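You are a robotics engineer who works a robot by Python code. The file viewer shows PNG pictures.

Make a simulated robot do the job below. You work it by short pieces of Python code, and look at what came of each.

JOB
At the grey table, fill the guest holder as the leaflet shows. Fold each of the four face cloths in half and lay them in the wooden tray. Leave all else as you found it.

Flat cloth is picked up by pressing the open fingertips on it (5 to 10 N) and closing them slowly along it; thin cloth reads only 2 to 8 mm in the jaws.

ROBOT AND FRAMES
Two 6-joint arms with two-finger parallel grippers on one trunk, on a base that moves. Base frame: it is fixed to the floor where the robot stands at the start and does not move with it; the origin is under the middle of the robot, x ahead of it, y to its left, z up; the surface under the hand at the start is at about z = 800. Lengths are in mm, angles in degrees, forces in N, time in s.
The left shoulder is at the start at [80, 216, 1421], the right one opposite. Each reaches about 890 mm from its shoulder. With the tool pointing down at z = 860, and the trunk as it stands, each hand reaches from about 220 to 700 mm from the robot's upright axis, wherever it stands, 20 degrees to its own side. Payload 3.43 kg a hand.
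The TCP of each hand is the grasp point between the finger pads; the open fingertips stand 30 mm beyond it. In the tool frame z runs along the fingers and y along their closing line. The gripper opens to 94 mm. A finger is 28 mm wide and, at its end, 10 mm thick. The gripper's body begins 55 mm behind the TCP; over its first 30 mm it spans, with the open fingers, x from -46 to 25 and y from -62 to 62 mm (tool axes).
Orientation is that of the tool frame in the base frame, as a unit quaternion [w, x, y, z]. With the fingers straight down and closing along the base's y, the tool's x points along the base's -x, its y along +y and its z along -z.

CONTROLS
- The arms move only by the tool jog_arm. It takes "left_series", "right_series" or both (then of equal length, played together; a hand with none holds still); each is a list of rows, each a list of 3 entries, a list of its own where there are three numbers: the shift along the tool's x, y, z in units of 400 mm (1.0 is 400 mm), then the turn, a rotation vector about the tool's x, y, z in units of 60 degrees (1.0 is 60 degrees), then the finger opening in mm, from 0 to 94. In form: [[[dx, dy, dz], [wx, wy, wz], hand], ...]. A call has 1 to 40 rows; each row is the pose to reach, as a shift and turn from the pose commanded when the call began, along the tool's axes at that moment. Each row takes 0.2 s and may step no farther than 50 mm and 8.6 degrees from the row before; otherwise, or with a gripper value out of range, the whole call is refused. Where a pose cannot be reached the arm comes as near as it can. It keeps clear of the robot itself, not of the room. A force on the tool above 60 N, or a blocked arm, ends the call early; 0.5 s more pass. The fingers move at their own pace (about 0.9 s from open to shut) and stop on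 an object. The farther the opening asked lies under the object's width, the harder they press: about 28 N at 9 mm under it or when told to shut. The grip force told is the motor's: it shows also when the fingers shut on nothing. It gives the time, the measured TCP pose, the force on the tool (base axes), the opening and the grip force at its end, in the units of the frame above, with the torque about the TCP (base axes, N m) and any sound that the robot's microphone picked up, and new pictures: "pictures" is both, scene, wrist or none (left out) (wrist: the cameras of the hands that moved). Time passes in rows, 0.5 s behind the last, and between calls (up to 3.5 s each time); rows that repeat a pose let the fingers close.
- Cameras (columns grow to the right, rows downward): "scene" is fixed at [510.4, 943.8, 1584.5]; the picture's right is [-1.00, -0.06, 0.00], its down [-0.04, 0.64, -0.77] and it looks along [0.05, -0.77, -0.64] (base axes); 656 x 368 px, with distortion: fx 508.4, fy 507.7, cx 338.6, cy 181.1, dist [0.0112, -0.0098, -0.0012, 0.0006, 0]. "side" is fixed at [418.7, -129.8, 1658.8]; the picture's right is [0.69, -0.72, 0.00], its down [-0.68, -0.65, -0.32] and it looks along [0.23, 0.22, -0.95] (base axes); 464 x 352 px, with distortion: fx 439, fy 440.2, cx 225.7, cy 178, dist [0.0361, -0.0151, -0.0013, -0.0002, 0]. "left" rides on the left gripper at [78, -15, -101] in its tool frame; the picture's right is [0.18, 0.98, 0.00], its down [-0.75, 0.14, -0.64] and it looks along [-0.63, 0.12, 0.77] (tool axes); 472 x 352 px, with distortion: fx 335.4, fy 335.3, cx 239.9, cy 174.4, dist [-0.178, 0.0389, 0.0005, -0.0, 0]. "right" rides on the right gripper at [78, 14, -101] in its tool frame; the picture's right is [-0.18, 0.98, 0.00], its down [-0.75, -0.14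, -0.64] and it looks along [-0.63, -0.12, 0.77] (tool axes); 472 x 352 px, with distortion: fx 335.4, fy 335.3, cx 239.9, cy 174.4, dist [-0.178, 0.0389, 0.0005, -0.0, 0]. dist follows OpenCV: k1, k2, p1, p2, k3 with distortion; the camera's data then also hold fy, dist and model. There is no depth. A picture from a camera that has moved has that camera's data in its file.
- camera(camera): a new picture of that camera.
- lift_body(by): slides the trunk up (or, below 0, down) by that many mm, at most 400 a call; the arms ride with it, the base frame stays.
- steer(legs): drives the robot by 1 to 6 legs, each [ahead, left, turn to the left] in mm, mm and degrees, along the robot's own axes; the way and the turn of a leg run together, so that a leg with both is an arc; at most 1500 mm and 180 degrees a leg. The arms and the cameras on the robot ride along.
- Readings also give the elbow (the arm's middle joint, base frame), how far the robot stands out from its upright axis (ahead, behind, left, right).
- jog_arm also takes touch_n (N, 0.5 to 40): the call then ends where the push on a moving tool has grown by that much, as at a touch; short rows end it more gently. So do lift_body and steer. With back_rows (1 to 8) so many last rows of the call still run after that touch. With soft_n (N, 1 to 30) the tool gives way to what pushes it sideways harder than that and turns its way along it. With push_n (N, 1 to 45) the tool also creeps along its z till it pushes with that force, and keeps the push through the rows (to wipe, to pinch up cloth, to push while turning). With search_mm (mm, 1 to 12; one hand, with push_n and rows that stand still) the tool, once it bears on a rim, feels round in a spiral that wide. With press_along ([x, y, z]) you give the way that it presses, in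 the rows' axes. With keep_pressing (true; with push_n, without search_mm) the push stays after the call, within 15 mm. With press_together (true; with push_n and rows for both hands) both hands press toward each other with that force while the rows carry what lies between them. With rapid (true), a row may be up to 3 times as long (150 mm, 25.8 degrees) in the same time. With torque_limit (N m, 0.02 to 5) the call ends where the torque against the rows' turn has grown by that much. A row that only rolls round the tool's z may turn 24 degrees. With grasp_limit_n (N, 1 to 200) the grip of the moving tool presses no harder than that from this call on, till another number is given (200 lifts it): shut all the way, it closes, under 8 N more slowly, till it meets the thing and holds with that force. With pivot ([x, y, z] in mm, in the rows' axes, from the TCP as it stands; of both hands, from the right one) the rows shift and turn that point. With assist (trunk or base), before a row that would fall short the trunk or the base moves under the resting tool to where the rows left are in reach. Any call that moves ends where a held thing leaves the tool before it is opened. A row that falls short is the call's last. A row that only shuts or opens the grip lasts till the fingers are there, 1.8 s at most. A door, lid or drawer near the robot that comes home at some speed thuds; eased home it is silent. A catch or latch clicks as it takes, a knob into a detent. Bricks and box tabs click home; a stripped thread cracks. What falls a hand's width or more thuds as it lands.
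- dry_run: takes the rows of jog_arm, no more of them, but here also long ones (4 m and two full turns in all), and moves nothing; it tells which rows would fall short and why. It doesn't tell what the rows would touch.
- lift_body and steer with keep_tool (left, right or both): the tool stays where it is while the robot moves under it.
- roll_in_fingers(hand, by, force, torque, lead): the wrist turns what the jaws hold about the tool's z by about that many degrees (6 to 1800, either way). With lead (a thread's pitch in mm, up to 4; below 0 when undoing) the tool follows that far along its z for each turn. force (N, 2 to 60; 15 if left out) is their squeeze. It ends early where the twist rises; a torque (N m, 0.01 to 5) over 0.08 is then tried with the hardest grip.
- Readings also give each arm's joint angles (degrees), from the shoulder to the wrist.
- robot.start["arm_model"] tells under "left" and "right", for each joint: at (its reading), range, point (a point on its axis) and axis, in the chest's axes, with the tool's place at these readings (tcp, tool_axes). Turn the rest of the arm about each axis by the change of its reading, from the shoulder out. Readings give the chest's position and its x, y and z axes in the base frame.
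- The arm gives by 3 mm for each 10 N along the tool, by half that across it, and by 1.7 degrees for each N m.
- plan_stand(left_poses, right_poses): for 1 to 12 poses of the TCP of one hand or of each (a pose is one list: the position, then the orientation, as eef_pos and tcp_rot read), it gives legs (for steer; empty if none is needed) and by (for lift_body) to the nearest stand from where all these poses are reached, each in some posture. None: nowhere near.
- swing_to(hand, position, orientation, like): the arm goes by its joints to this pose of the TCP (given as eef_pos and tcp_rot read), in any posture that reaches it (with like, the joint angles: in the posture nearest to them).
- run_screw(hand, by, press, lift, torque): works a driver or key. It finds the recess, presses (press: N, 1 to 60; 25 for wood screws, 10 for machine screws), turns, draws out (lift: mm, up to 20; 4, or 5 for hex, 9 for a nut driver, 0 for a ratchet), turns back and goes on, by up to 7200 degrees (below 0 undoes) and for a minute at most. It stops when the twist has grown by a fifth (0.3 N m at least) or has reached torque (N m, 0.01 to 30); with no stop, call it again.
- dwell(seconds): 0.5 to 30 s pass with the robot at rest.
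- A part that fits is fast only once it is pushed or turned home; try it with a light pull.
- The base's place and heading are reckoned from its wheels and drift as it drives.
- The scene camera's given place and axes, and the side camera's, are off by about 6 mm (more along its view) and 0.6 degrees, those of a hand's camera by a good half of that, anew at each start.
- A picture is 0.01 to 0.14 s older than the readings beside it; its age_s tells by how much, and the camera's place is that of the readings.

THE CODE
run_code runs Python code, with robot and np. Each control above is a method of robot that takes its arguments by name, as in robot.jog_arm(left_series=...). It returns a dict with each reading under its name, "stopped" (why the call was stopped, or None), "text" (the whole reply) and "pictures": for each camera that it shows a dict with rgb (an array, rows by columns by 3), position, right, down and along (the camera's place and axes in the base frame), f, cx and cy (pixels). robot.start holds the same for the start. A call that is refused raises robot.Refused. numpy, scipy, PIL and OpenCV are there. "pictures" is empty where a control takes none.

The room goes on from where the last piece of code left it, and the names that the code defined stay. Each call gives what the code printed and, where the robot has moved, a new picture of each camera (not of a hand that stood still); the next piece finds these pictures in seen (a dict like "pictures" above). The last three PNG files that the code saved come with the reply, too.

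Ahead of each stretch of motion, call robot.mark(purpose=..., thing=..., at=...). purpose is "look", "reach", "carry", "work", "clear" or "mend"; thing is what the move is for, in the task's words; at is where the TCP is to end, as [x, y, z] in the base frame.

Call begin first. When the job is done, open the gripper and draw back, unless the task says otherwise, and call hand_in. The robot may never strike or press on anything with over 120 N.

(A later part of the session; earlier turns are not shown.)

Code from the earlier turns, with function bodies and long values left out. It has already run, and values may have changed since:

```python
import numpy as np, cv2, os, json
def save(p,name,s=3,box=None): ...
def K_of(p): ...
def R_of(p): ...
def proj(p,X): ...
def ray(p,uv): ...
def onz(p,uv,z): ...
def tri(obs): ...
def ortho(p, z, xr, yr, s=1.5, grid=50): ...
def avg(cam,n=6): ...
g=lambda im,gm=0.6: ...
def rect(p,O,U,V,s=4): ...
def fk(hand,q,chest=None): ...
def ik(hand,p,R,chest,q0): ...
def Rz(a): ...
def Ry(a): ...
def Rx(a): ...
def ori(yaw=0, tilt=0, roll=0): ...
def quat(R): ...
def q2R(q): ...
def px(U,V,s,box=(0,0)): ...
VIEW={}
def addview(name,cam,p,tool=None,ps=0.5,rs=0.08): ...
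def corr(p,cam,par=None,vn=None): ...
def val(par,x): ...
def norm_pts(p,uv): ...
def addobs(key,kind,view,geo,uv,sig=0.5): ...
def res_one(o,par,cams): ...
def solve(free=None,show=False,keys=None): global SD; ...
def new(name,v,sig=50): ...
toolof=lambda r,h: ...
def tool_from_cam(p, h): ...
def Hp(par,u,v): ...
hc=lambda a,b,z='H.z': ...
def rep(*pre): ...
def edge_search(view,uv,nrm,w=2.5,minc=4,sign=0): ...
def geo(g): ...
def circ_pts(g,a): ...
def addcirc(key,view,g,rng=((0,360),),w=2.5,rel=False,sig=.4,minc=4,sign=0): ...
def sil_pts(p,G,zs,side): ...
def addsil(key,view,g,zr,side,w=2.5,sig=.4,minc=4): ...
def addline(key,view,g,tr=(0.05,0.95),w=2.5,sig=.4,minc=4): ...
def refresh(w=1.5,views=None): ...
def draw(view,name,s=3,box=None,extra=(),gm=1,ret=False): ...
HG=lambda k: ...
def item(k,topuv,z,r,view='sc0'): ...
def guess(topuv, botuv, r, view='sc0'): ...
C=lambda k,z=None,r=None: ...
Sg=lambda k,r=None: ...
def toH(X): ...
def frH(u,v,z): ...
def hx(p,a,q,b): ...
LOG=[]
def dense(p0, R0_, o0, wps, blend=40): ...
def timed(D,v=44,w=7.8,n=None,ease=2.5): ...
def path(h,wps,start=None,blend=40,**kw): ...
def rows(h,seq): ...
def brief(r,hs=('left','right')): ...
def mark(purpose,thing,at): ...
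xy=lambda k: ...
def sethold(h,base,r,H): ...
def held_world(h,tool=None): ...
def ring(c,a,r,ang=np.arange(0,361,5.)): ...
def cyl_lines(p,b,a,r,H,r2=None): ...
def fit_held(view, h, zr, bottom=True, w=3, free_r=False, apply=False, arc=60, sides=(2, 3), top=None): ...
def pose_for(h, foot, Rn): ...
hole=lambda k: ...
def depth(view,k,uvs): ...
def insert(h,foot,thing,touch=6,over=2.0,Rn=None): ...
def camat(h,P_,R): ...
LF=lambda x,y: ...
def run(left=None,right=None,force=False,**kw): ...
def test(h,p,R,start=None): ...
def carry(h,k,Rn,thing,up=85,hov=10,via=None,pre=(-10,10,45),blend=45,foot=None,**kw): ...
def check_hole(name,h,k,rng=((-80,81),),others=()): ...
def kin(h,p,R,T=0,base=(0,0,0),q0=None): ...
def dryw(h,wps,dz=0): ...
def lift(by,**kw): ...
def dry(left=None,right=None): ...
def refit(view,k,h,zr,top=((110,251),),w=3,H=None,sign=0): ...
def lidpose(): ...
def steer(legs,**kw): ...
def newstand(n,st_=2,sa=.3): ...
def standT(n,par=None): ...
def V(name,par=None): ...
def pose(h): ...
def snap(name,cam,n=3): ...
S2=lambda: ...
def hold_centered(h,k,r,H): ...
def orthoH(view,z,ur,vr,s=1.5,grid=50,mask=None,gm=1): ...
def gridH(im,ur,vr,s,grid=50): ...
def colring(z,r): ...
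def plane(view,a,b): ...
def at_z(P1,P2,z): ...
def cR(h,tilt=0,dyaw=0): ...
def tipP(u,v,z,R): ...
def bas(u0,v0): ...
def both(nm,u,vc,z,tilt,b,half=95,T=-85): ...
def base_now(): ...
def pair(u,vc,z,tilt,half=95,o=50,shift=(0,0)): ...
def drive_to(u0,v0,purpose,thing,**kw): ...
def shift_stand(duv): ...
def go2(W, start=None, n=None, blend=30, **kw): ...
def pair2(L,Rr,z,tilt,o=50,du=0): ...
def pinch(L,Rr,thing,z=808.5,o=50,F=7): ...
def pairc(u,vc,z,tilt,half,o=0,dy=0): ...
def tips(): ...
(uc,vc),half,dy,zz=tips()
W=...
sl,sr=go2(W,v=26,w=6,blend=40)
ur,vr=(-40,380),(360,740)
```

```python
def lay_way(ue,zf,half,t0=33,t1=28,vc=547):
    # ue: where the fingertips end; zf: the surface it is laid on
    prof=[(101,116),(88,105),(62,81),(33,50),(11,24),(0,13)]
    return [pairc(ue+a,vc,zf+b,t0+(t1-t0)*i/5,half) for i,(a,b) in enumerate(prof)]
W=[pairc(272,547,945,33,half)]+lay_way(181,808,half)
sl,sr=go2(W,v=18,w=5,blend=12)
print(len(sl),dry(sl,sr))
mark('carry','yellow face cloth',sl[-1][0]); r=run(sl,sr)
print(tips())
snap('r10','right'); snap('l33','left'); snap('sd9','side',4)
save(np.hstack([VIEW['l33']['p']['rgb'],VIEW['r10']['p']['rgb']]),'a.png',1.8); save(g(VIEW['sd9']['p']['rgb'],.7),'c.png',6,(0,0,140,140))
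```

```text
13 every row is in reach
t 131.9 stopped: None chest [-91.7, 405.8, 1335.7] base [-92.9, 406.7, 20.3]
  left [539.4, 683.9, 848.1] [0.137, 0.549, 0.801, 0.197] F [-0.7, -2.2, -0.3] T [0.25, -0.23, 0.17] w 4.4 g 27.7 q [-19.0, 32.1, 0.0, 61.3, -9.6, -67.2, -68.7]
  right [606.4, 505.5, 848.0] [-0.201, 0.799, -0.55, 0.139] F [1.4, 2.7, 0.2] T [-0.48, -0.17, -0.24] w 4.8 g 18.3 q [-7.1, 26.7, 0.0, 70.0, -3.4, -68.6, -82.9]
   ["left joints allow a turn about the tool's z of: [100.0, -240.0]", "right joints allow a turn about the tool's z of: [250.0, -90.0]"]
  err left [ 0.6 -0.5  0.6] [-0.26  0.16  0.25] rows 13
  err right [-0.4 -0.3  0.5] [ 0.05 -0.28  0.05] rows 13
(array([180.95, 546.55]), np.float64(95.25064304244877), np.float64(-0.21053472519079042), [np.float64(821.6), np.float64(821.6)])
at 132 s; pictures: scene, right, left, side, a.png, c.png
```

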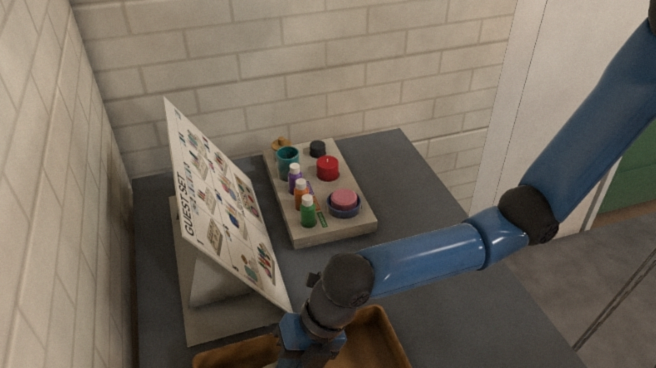

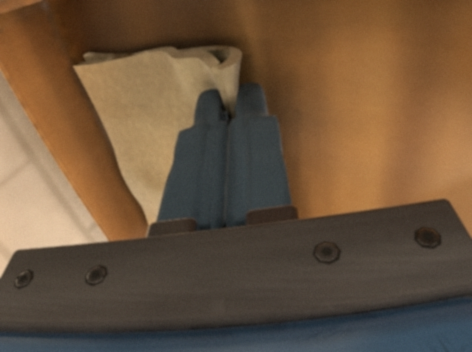

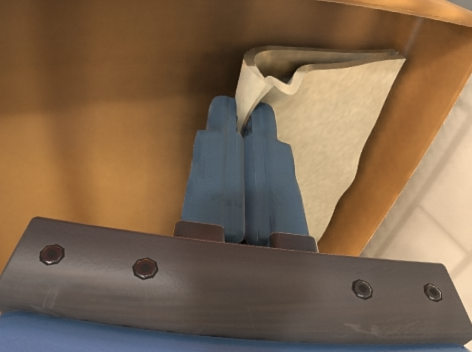

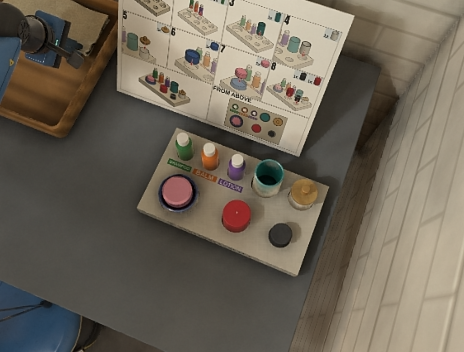

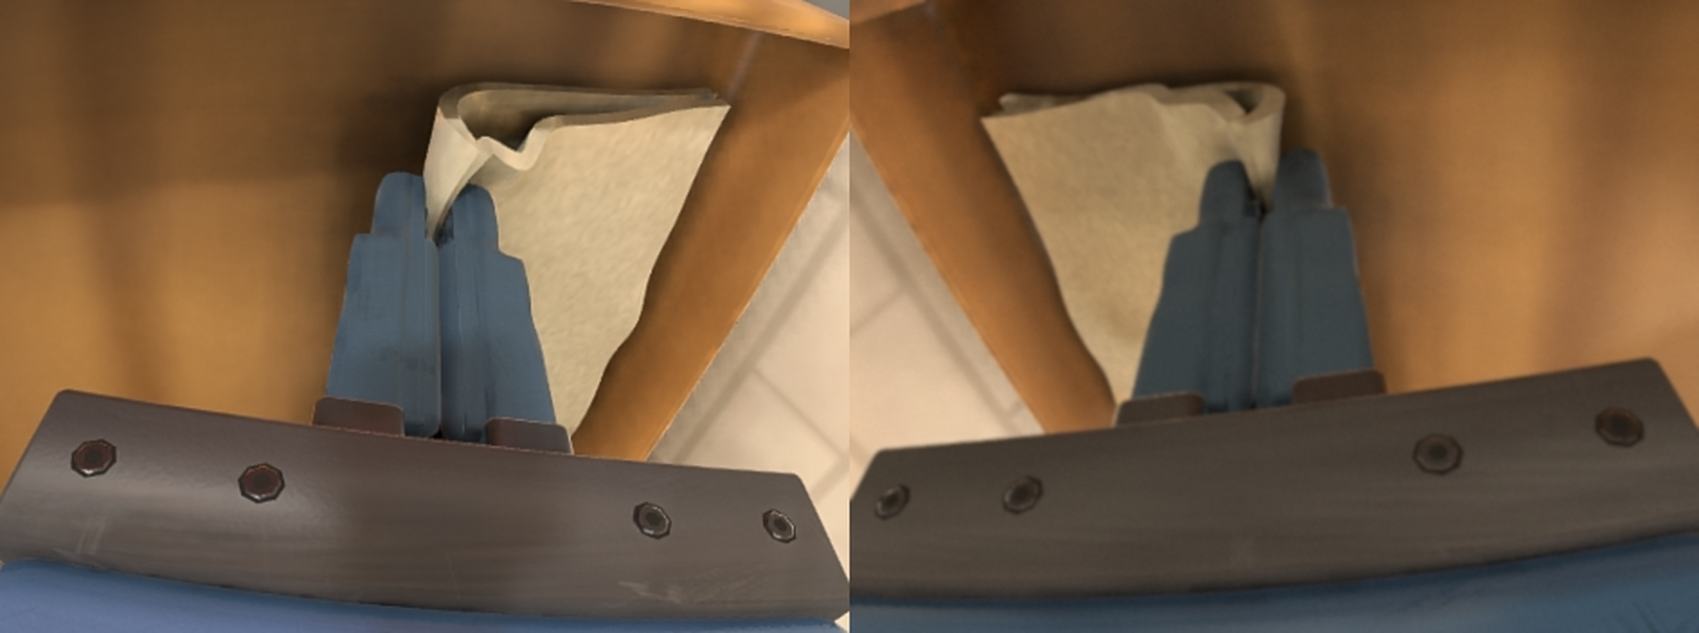

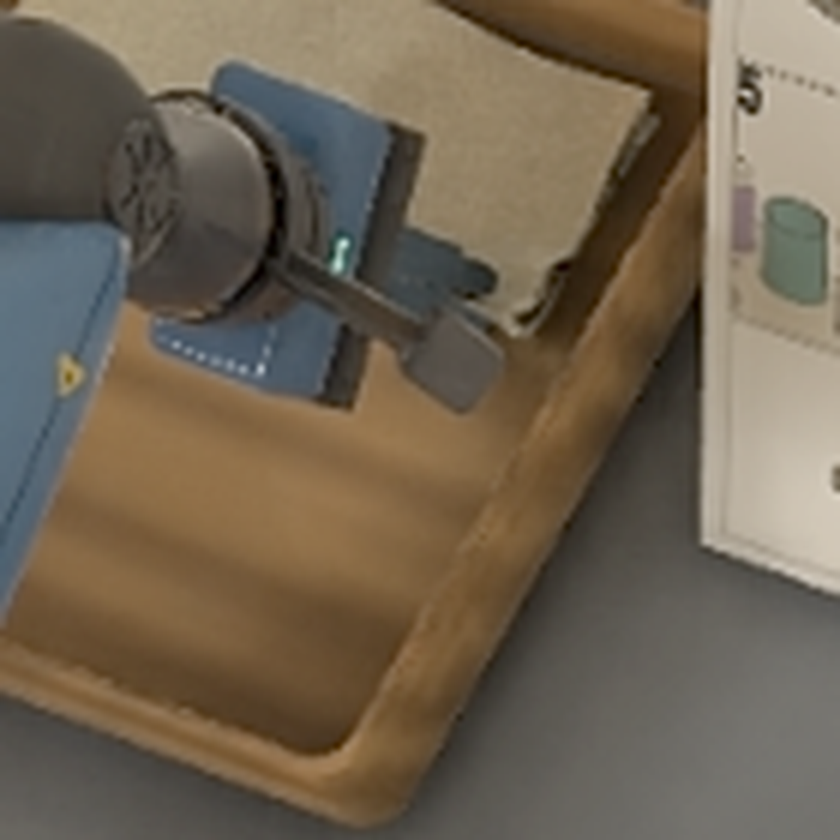

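```python
(bu,bv),ba=base_now()
for u0,v0 in ((-521,790),(-521,810)):
    sh=(bu-u0,bv-v0)
    A_=[(130,853,895,0),(130,853,804,0),(130,853,860,5),(130,850,975,25),(130,547,975,30),(130,547,925,28),(28,547,821,10),(28,547,900,10),(-100,800,920,22),(-165,1022,862,7),(-170,1022,804,0),(-167,1022,858,9),(-138,1015,922,22),(-80,960,975,32),(60,750,975,30),(130,547,975,30)]
    W=[pair(*a,shift=sh) for a in A_]
    print(u0,v0,dry([w[0] for w in W],[w[1] for w in W]))
    b=bas(u0,v0); both('pink',130,853,804,0,b); both('teal',-170,1022,804,0,b); both('touch',130,547,925,28,b); both('end',28,547,821,10,b)
```

```text
-521 790 right hand would fall short: row 13 (row 13: the arm would meet the robot's body; short by 37.0 mm and 8.0 degrees; another posture of the arm reaches the last pose; with assist the robot looks for a place from which the rows are in reach)
pink ([-6, 39, 0, 51, 0, -90, -84], 0.0, [335, 190, 1078]) ([-18, 47, 0, 36, 0, -83, -72], 0.0, [355, -127, 1115])
teal ([22, -9, 0, 118, 0, -109, -112], 0.0, [62, 208, 972]) ([-52, 15, 0, 90, 0, -105, -38], 0.0, [158, -114, 995])
touch ([-38, 42, 0, 62, -17, -82, -53], 0.0, [292, 48, 1092]) ([15, 23, 0, 94, 7, -90, -103], 0.0, [252, -261, 1018])
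end ([-40, 36, 0, 59, -6, -87, -50], 0.0, [265, 59, 1064]) ([16, 15, 0, 92, 3, -97, -105], 0.0, [206, -252, 996])
-521 810 every row is in reach
pink ([-8, 40, 0, 50, 0, -89, -82], 0.0, [337, 181, 1080]) ([-16, 45, 0, 40, 0, -85, -74], 0.0, [350, -138, 1105])
teal ([19, -10, 0, 119, 0, -109, -109], 0.0, [55, 207, 973]) ([-51, 12, 0, 93, 0, -105, -39], 0.0, [151, -128, 990])
touch ([-40, 45, 0, 57, -18, -80, -50], 0.0, [296, 36, 1104]) ([17, 24, 0, 93, 8, -90, -105], 0.0, [254, -270, 1021])
end ([-42, 39, 0, 53, -7, -85, -48], 0.0, [271, 45, 1077]) ([18, 16, 0, 90, 3, -97, -108], 0.0, [209, -259, 998])
at 132 s; pictures: scene, side
```

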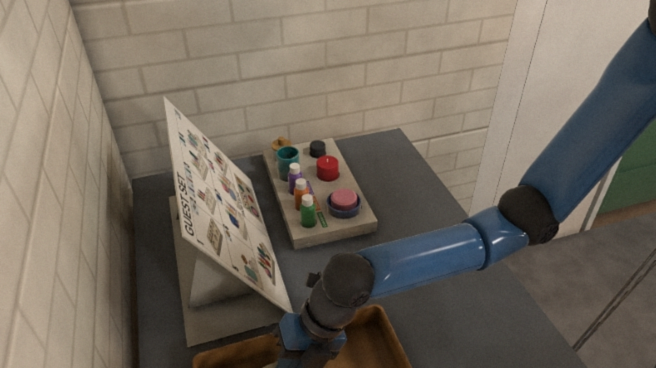

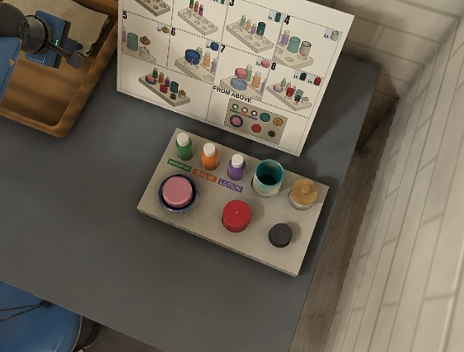

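```python
def release(ue,zf,t1,nxt,half,vc=547,back=8,pre=True):
    S=[[],[]]
    steps=([(ue-back/2,zf+13,0),(ue-back,zf+13,0)] if pre else [])+[(ue-back,zf+14,14),(ue-back,zf+16,24),(ue-back,zf+16,24)]
    for u,z,o in steps:
        w=pairc(u,vc,z,t1,half,o); S[0].append(w[0]); S[1].append(w[1])
    W=[pairc(ue-back-22,vc,zf+48,t1,half,28)]+nxt
    a,b=go2(W,start=[S[0][-1],S[1][-1]],v=36,blend=15)
    return S[0]+a,S[1]+b
sl,sr=release(181,808,28,[pairc(128,643,897,0,95,50)],half)
print(len(sl),dry(sl,sr))
mark('clear','yellow face cloth',sl[-1][0]); r=run(sl,sr)
snap('r11','right'); snap('l34','left'); snap('sd10','side',4); snap('sc10','scene',4)
ur,vr=(-30,330),(370,730)
save(np.hstack([orthoH(v,814,ur,vr,1.6,25,gm=.8) for v in ('l34','r11','sd10')]),'a.png',1)
save(g(VIEW['sd10']['p']['rgb'],.7),'c.png',6,(0,0,140,140))
```

```text
12 every row is in reach
t 135.0 stopped: None chest [-92.0, 405.6, 1335.7] base [-93.0, 406.7, 20.3]
  left [467.5, 759.9, 926.5] [0.002, 0.568, 0.823, 0.001] F [1.0, -2.1, -0.6] T [0.32, 0.07, 0.02] w 51.0 g 0.0 q [-8.0, 39.2, 0.0, 67.0, 0.0, -106.0, -81.7]
  right [536.5, 582.4, 926.9] [0.003, 0.824, -0.567, 0.001] F [0.1, 1.2, -0.4] T [-0.08, 0.01, -0.01] w 50.8 g 0.1 q [-15.8, 43.3, 0.0, 59.5, -0.2, -103.0, -74.7]
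   ["left joints allow a turn about the tool's z of: [90.0, -250.0]", "right joints allow a turn about the tool's z of: [240.0, -90.0]"]
  err left [-0.9  0.2 -0.5] [-0.04 -0.25 -0.07] rows 12
  err right [ 0.4  0.2 -0.1] [-0.35  0.1   0.09] rows 12
at 135 s; pictures: scene, right, left, side, a.png, c.png
```

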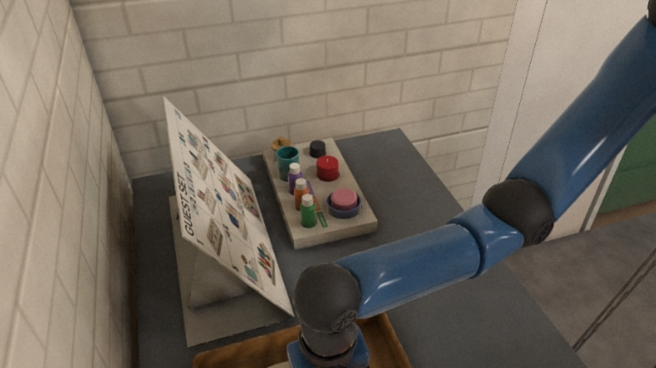

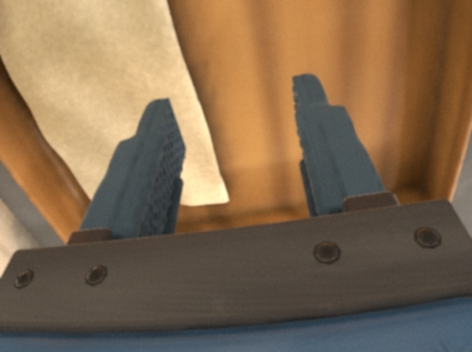

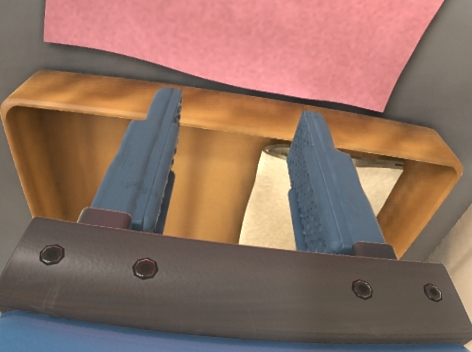

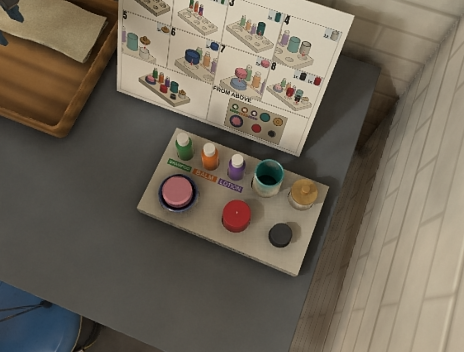

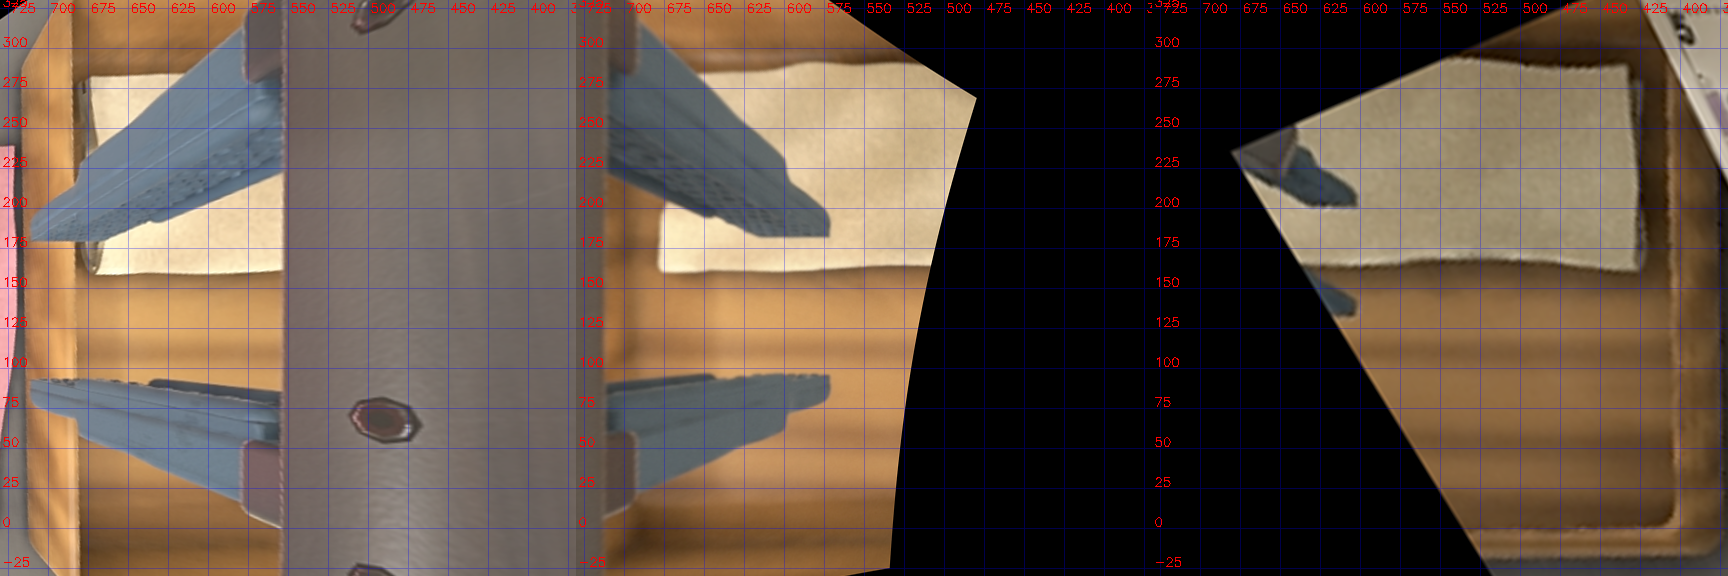

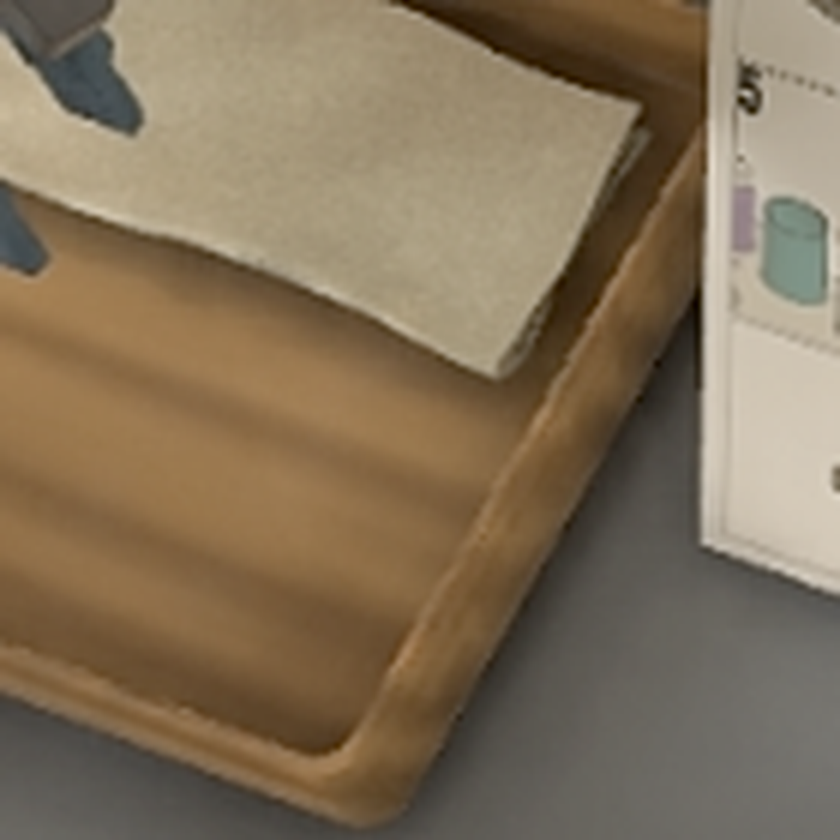

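```python
r=drive_to(-520,818,'reach','pink face cloth')
snap('r12','right'); snap('l35','left')
ur,vr=(-50,300),(670,1060)
save(np.hstack([orthoH(v,805,ur,vr,2.2,25) for v in ('l35','r12')]),'a.png',1)
save(np.hstack([orthoH(v,805,ur,vr,2.2,25) for v in ('l34','l29')]),'b.png',1)
print(tips())
```

```text
t 137.2 stopped: None chest [-163.9, 602.9, 1335.7] base [-166.3, 602.1, 20.1]
  left [397.3, 954.7, 926.7] [0.002, 0.569, 0.822, 0.0] F [0.7, -1.1, -0.1] T [0.17, 0.04, 0.15] w 51.0 g 0.1 q [-8.0, 39.3, 0.0, 67.0, 0.0, -106.1, -81.7]
  right [465.4, 776.9, 927.3] [0.002, 0.823, -0.569, 0.002] F [-0.8, 0.1, -0.4] T [0.11, -0.12, -0.13] w 50.8 g 0.0 q [-15.8, 43.3, 0.0, 59.6, -0.2, -103.1, -74.6]
(array([-518.8,  816.5]), np.float64(-0.5264221173901582))
(array([131.1 , 850.15]), np.float64(95.25005249342385), np.float64(0.06015302725685782), [np.float64(896.7), np.float64(897.3)])
at 137 s; pictures: scene, right, left, side, a.png, b.png
```

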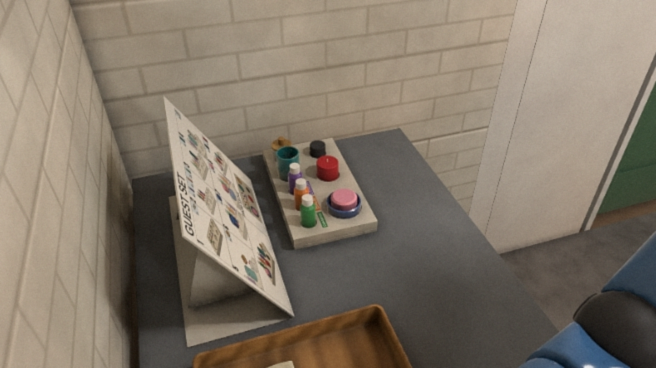

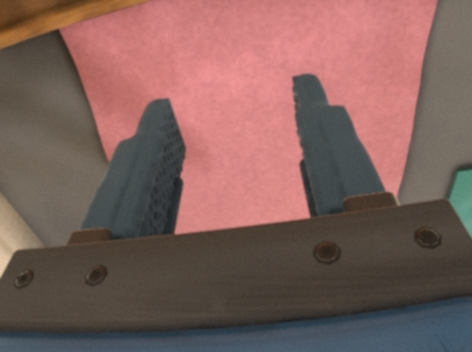

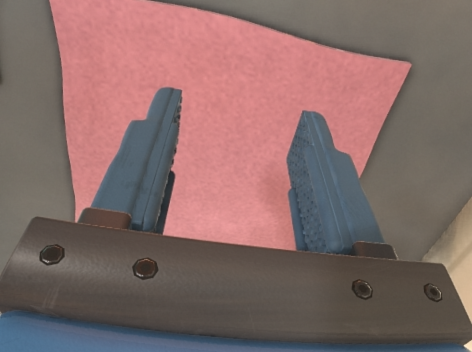

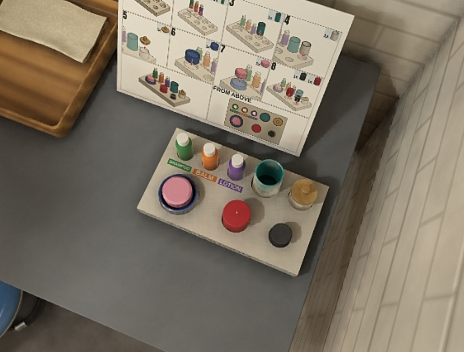

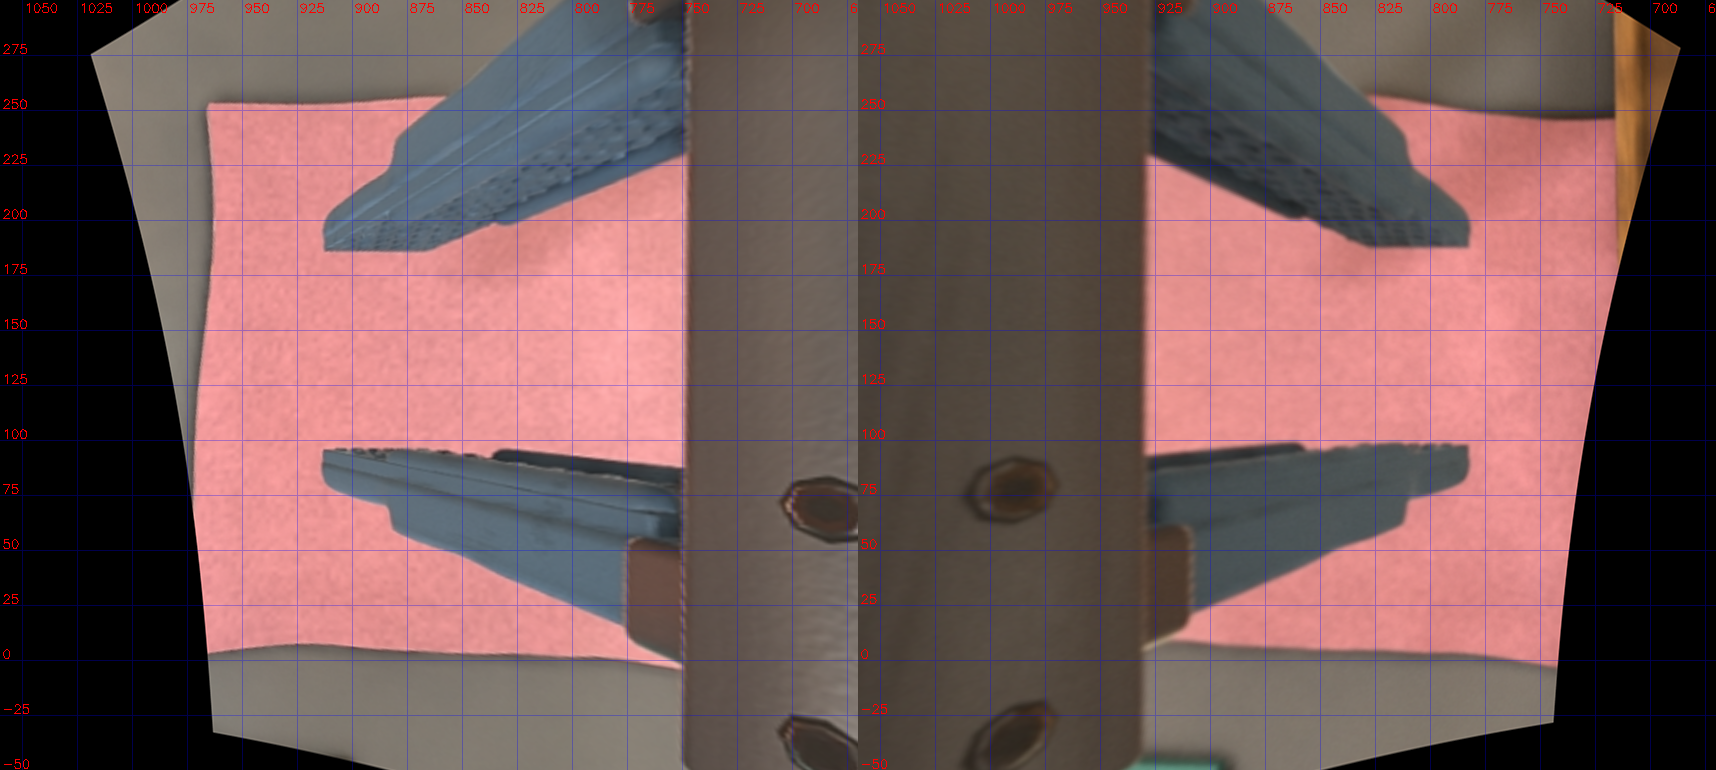

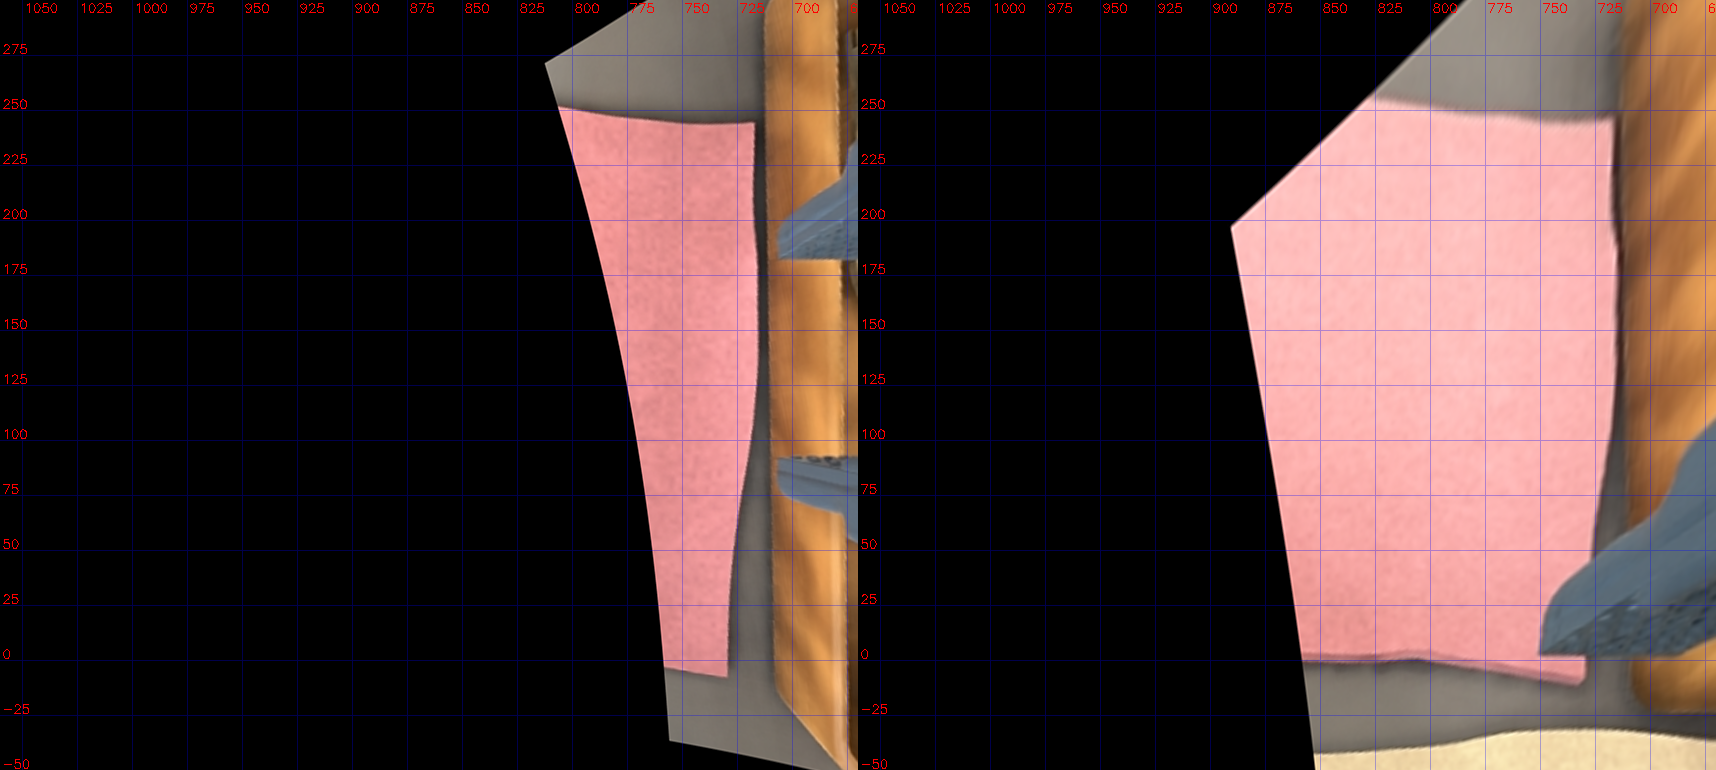

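```python
r=pinch((130,938),(122.3,746),'pink face cloth')
snap('r13','right'); snap('l36','left'); ur,vr=(-10,270),(690,1010)
save(np.hstack([orthoH('l36',805,ur,vr,2.2,25),orthoH('r13',805,ur,vr,2.2,25)]),'a.png',1)
```

```text
t 139.8 stopped: None chest [-163.0, 600.7, 1335.7] base [-166.1, 601.7, 20.1]
  left [399.4, 946.5, 838.3] [-0.001, 0.584, 0.812, -0.001] F [0.7, -2.2, 0.1] T [0.4, -0.04, 0.12] w 51.0 g 0.0 q [-8.6, 39.0, 0.0, 51.6, 0.0, -90.7, -83.1]
  right [460.1, 763.6, 838.8] [0.002, 0.813, -0.583, -0.002] F [1.3, 0.9, -0.5] T [-0.12, 0.14, -0.12] w 50.8 g 0.0 q [-15.1, 40.9, 0.0, 48.2, 0.1, -89.3, -73.2]
   ["left joints allow a turn about the tool's z of: [90.0, -250.0]", "right joints allow a turn about the tool's z of: [240.0, -100.0]"]
  err left [ 0.3 -0.9 -0.2] [-0.03  0.16 -0.  ] rows 7
  err right [-0.2 -1.6  0.3] [-0.05  0.32  0.16] rows 7
t 149.2 stopped: None chest [-165.0, 599.7, 1335.8] base [-166.1, 601.7, 20.1]
  left [399.4, 945.9, 833.9] [0.001, 0.585, 0.811, 0.002] F [0.0, -2.1, 7.0] T [0.35, -0.04, 0.13] w 5.1 g 19.8 q [-8.7, 39.1, 0.0, 50.4, 0.0, -89.3, -83.2]
  right [460.2, 764.3, 834.3] [0.001, 0.813, -0.583, 0.0] F [-1.5, -0.1, 7.1] T [-0.17, 0.09, -0.05] w 8.8 g 4.4 q [-15.2, 41.6, 0.0, 45.9, 0.1, -87.7, -73.2]
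   ["left joints allow a turn about the tool's z of: [90.0, -250.0]", "right joints allow a turn about the tool's z of: [240.0, -100.0]"]
  err left [-0.  -0.6 -4.4] [ 0.14 -0.39 -0.16] rows 14
  err right [ 0.1  0.7 -4.5] [-0.04 -0.25  0.  ] rows 14
left tip [129.9 936.6] 803.9
right tip [121.9 745.2] 804.3
at 149 s; pictures: scene, right, left, side, a.png
```

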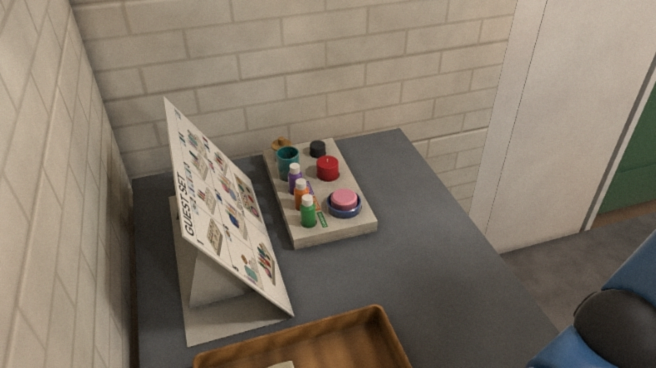

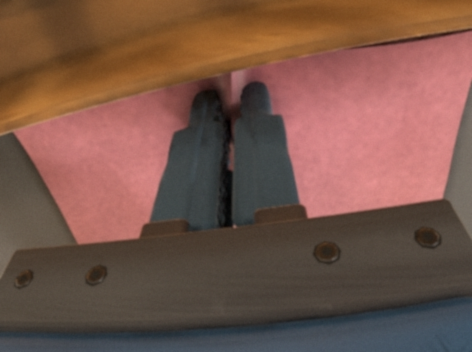

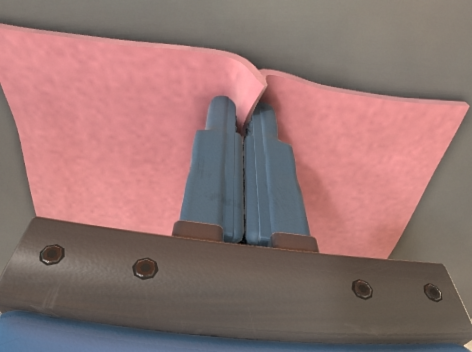

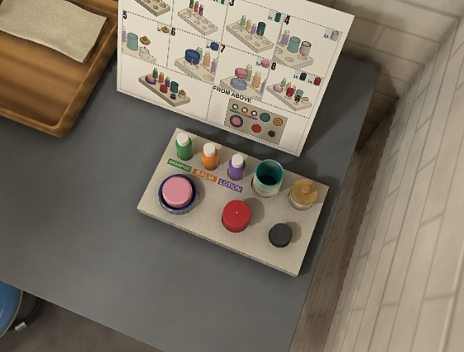

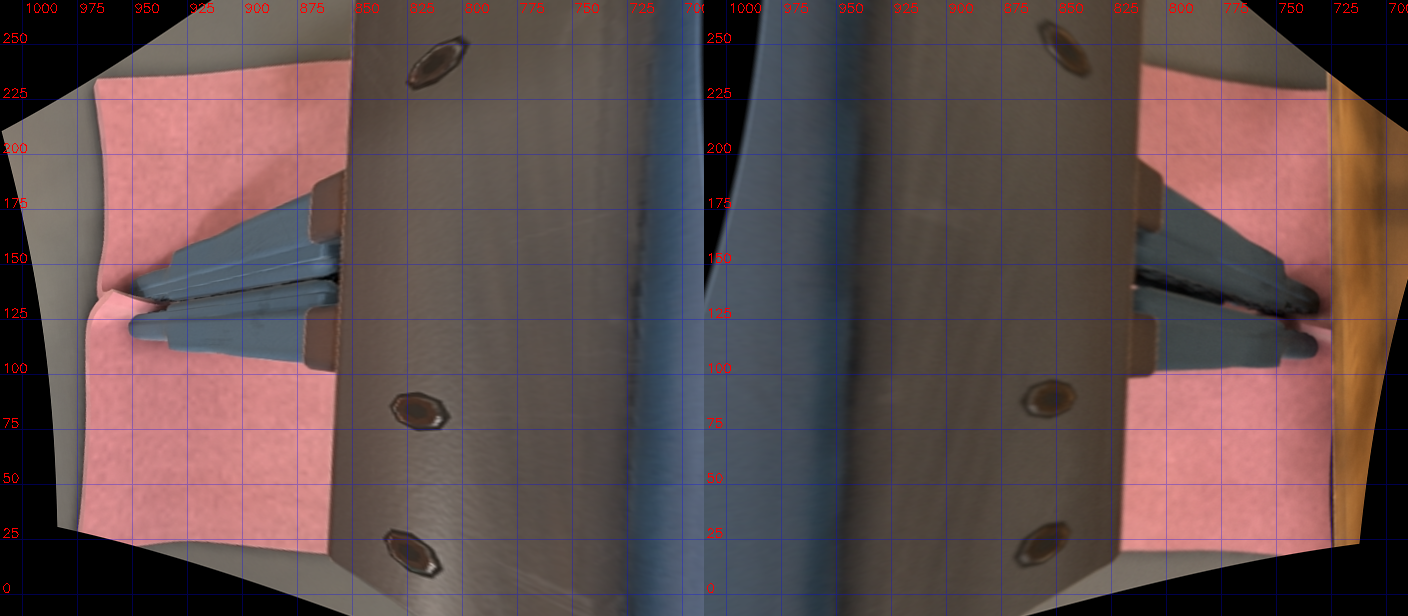

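```python
print(LOG[-1]['text'])
p,R=pose('right'); mark('work','pink face cloth',p); r=run(right=[(p,R,0)])
print(r['left_width'],r['left_grip_force'])
```

```text
t: 149.2
left_eef_pos: [399.4, 945.9, 833.9]
left_tcp_rot: [0.001, 0.585, 0.811, 0.002]
left_contact_force: [0.0, -2.1, 7.0]
left_mean force: [0.15, -1.8, 6.53]
left_torque: [0.35, -0.04, 0.13]
left_width: 5.1
left_grip_force: 19.8
left_joint angles: [-8.7, 39.1, 0.0, 50.4, 0.0, -89.3, -83.2]
left_elbow: [89.0, 882.0, 1078.0]
right_eef_pos: [460.2, 764.3, 834.3]
right_tcp_rot: [0.001, 0.813, -0.583, 0.0]
right_contact_force: [-1.5, -0.1, 7.1]
right_mean force: [-1.12, 0.17, 6.64]
right_torque: [-0.17, 0.09, -0.05]
right_width: 8.8
right_grip_force: 4.4
right_joint angles: [-15.2, 41.6, 0.0, 45.9, 0.1, -87.7, -73.2]
right_elbow: [205.0, 582.0, 1089.0]
left joints allow a turn about the tool's z of: [90.0, -250.0]
right joints allow a turn about the tool's z of: [240.0, -100.0]
trunk travel left (down, up): [-667.0, 173.0]
robot x, y, heading: [-166.1, 601.7, 20.1]
stands out: [700.0, 340.0, 350.0, 320.0]
chest position: [-165.0, 599.7, 1335.8]
chest axes: [[0.9379, 0.3469, 0.0016], [-0.3469, 0.9379, 0.0001], [-0.0014, -0.0007, 1.0]]
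t 149.5 stopped: None chest [-165.0, 599.7, 1335.8] base [-166.1, 601.7, 20.1]
  right [460.2, 764.3, 834.3] [0.001, 0.813, -0.583, 0.0] F [-1.5, -0.2, 7.1] T [-0.17, 0.08, -0.06] w 8.8 g 4.8 q [-15.2, 41.6, 0.0, 45.9, 0.1, -87.7, -73.2]
   ["right joints allow a turn about the tool's z of: [240.0, -100.0]"]
  err right [0. 0. 0.] [0. 0. 0.] rows 1
5.1 18.7
at 150 s; pictures: scene, side
```

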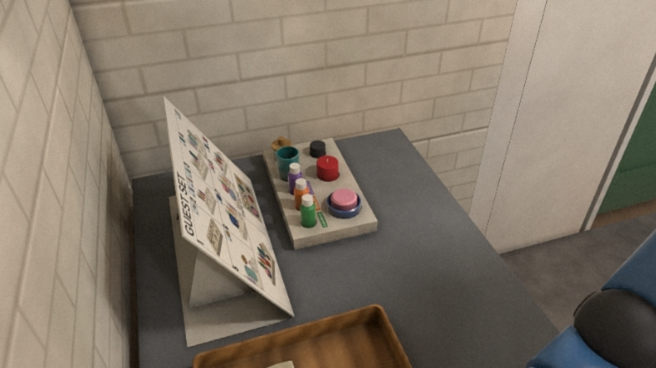

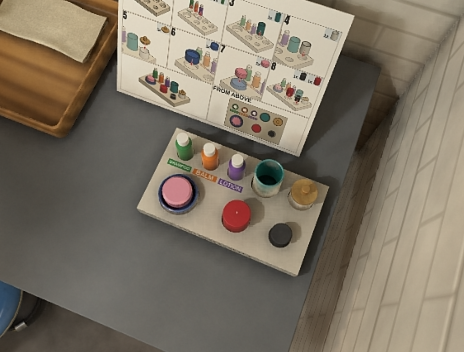

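```python
p,R=pose('right'); mark('mend','pink face cloth',p); r=run(right=[(p,R,13),(p,R,0)])
print(r['left_width'],r['left_grip_force'])
```

```text
t 152.0 stopped: None chest [-164.3, 600.1, 1335.7] base [-166.1, 601.7, 20.1]
  right [460.8, 764.0, 835.1] [0.001, 0.812, -0.584, -0.004] F [1.3, 1.9, 1.6] T [-0.04, 0.03, -0.05] w 4.6 g 28.4 q [-15.0, 41.6, 0.0, 46.0, 0.4, -88.0, -73.3]
   ["right joints allow a turn about the tool's z of: [240.0, -100.0]"]
  err right [ 0.6 -0.3  0.8] [ 0.27  0.37 -0.16] rows 2
5.1 19.0
at 152 s; pictures: scene, right, side
```

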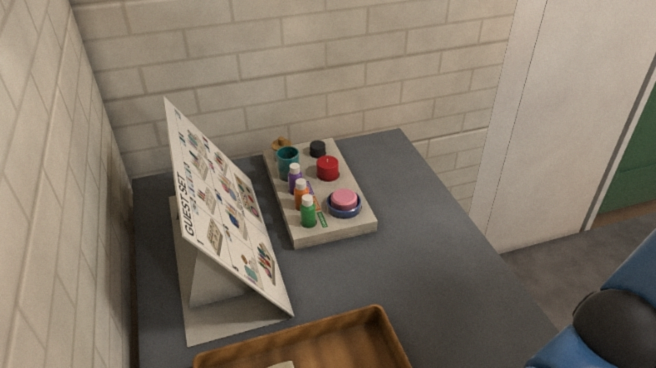

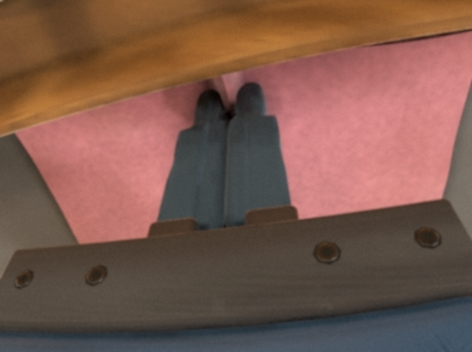

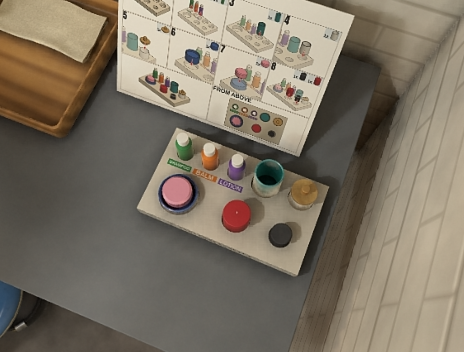

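```python
(uc,vc),half,dy,zz=tips(); print(uc,vc,half,dy,zz)
VT=545.5
W=[pairc(uc,vc+2,870,5,half,0,dy),pairc(uc,vc+2,978,24,half,0,dy/2),pairc(130,640,978,27,half),pairc(132,VT,952,28,half)]
sl,sr=go2(W,v=26,w=6,blend=30)
mark('carry','pink face cloth',sl[-1][0]); r=run(sl,sr); print(tips())
snap('r14','right'); snap('l37','left'); snap('sd11','side',4)
save(np.hstack([VIEW['l37']['p']['rgb'],VIEW['r14']['p']['rgb']]),'a.png',1.8)
ur,vr=(-30,330),(370,730)
save(np.hstack([orthoH(v,814,ur,vr,1.6,25,gm=.8) for v in ('l37','r14','sd11')]),'b.png',1)
```

```text
126.05000000000001 840.75 95.92729017333912 -2.3001589412648555 [np.float64(803.8), np.float64(805.1)]
t 156.6 stopped: None chest [-162.8, 600.7, 1335.7] base [-166.1, 601.8, 20.1]
  left [493.4, 666.3, 973.4] [0.136, 0.549, 0.8, 0.199] F [-0.9, -1.2, 2.1] T [0.07, 0.04, 0.14] w 4.8 g 18.5 q [-39.7, 45.5, 0.0, 59.6, -17.9, -83.5, -50.9]
  right [560.9, 487.4, 974.9] [-0.199, 0.8, -0.549, 0.14] F [1.0, 2.8, -0.3] T [-0.4, 0.2, -0.35] w 4.4 g 27.6 q [17.1, 25.9, 0.0, 94.7, 8.0, -93.4, -105.4]
   ["left joints allow a turn about the tool's z of: [120.0, -220.0]", "right joints allow a turn about the tool's z of: [270.0, -60.0]"]
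  err left [ 0.   0.4 -5.1] [0.01 0.11 0.24] rows 20
  err right [-0.8  0.8 -3.6] [-0.24 -0.26  0.15] rows 20
(array([131.85, 546.2 ]), np.float64(95.70032654071771), np.float64(-0.14967515459685843), [np.float64(946.9), np.float64(948.4)])
at 158 s; pictures: scene, right, left, side, a.png, b.png
```

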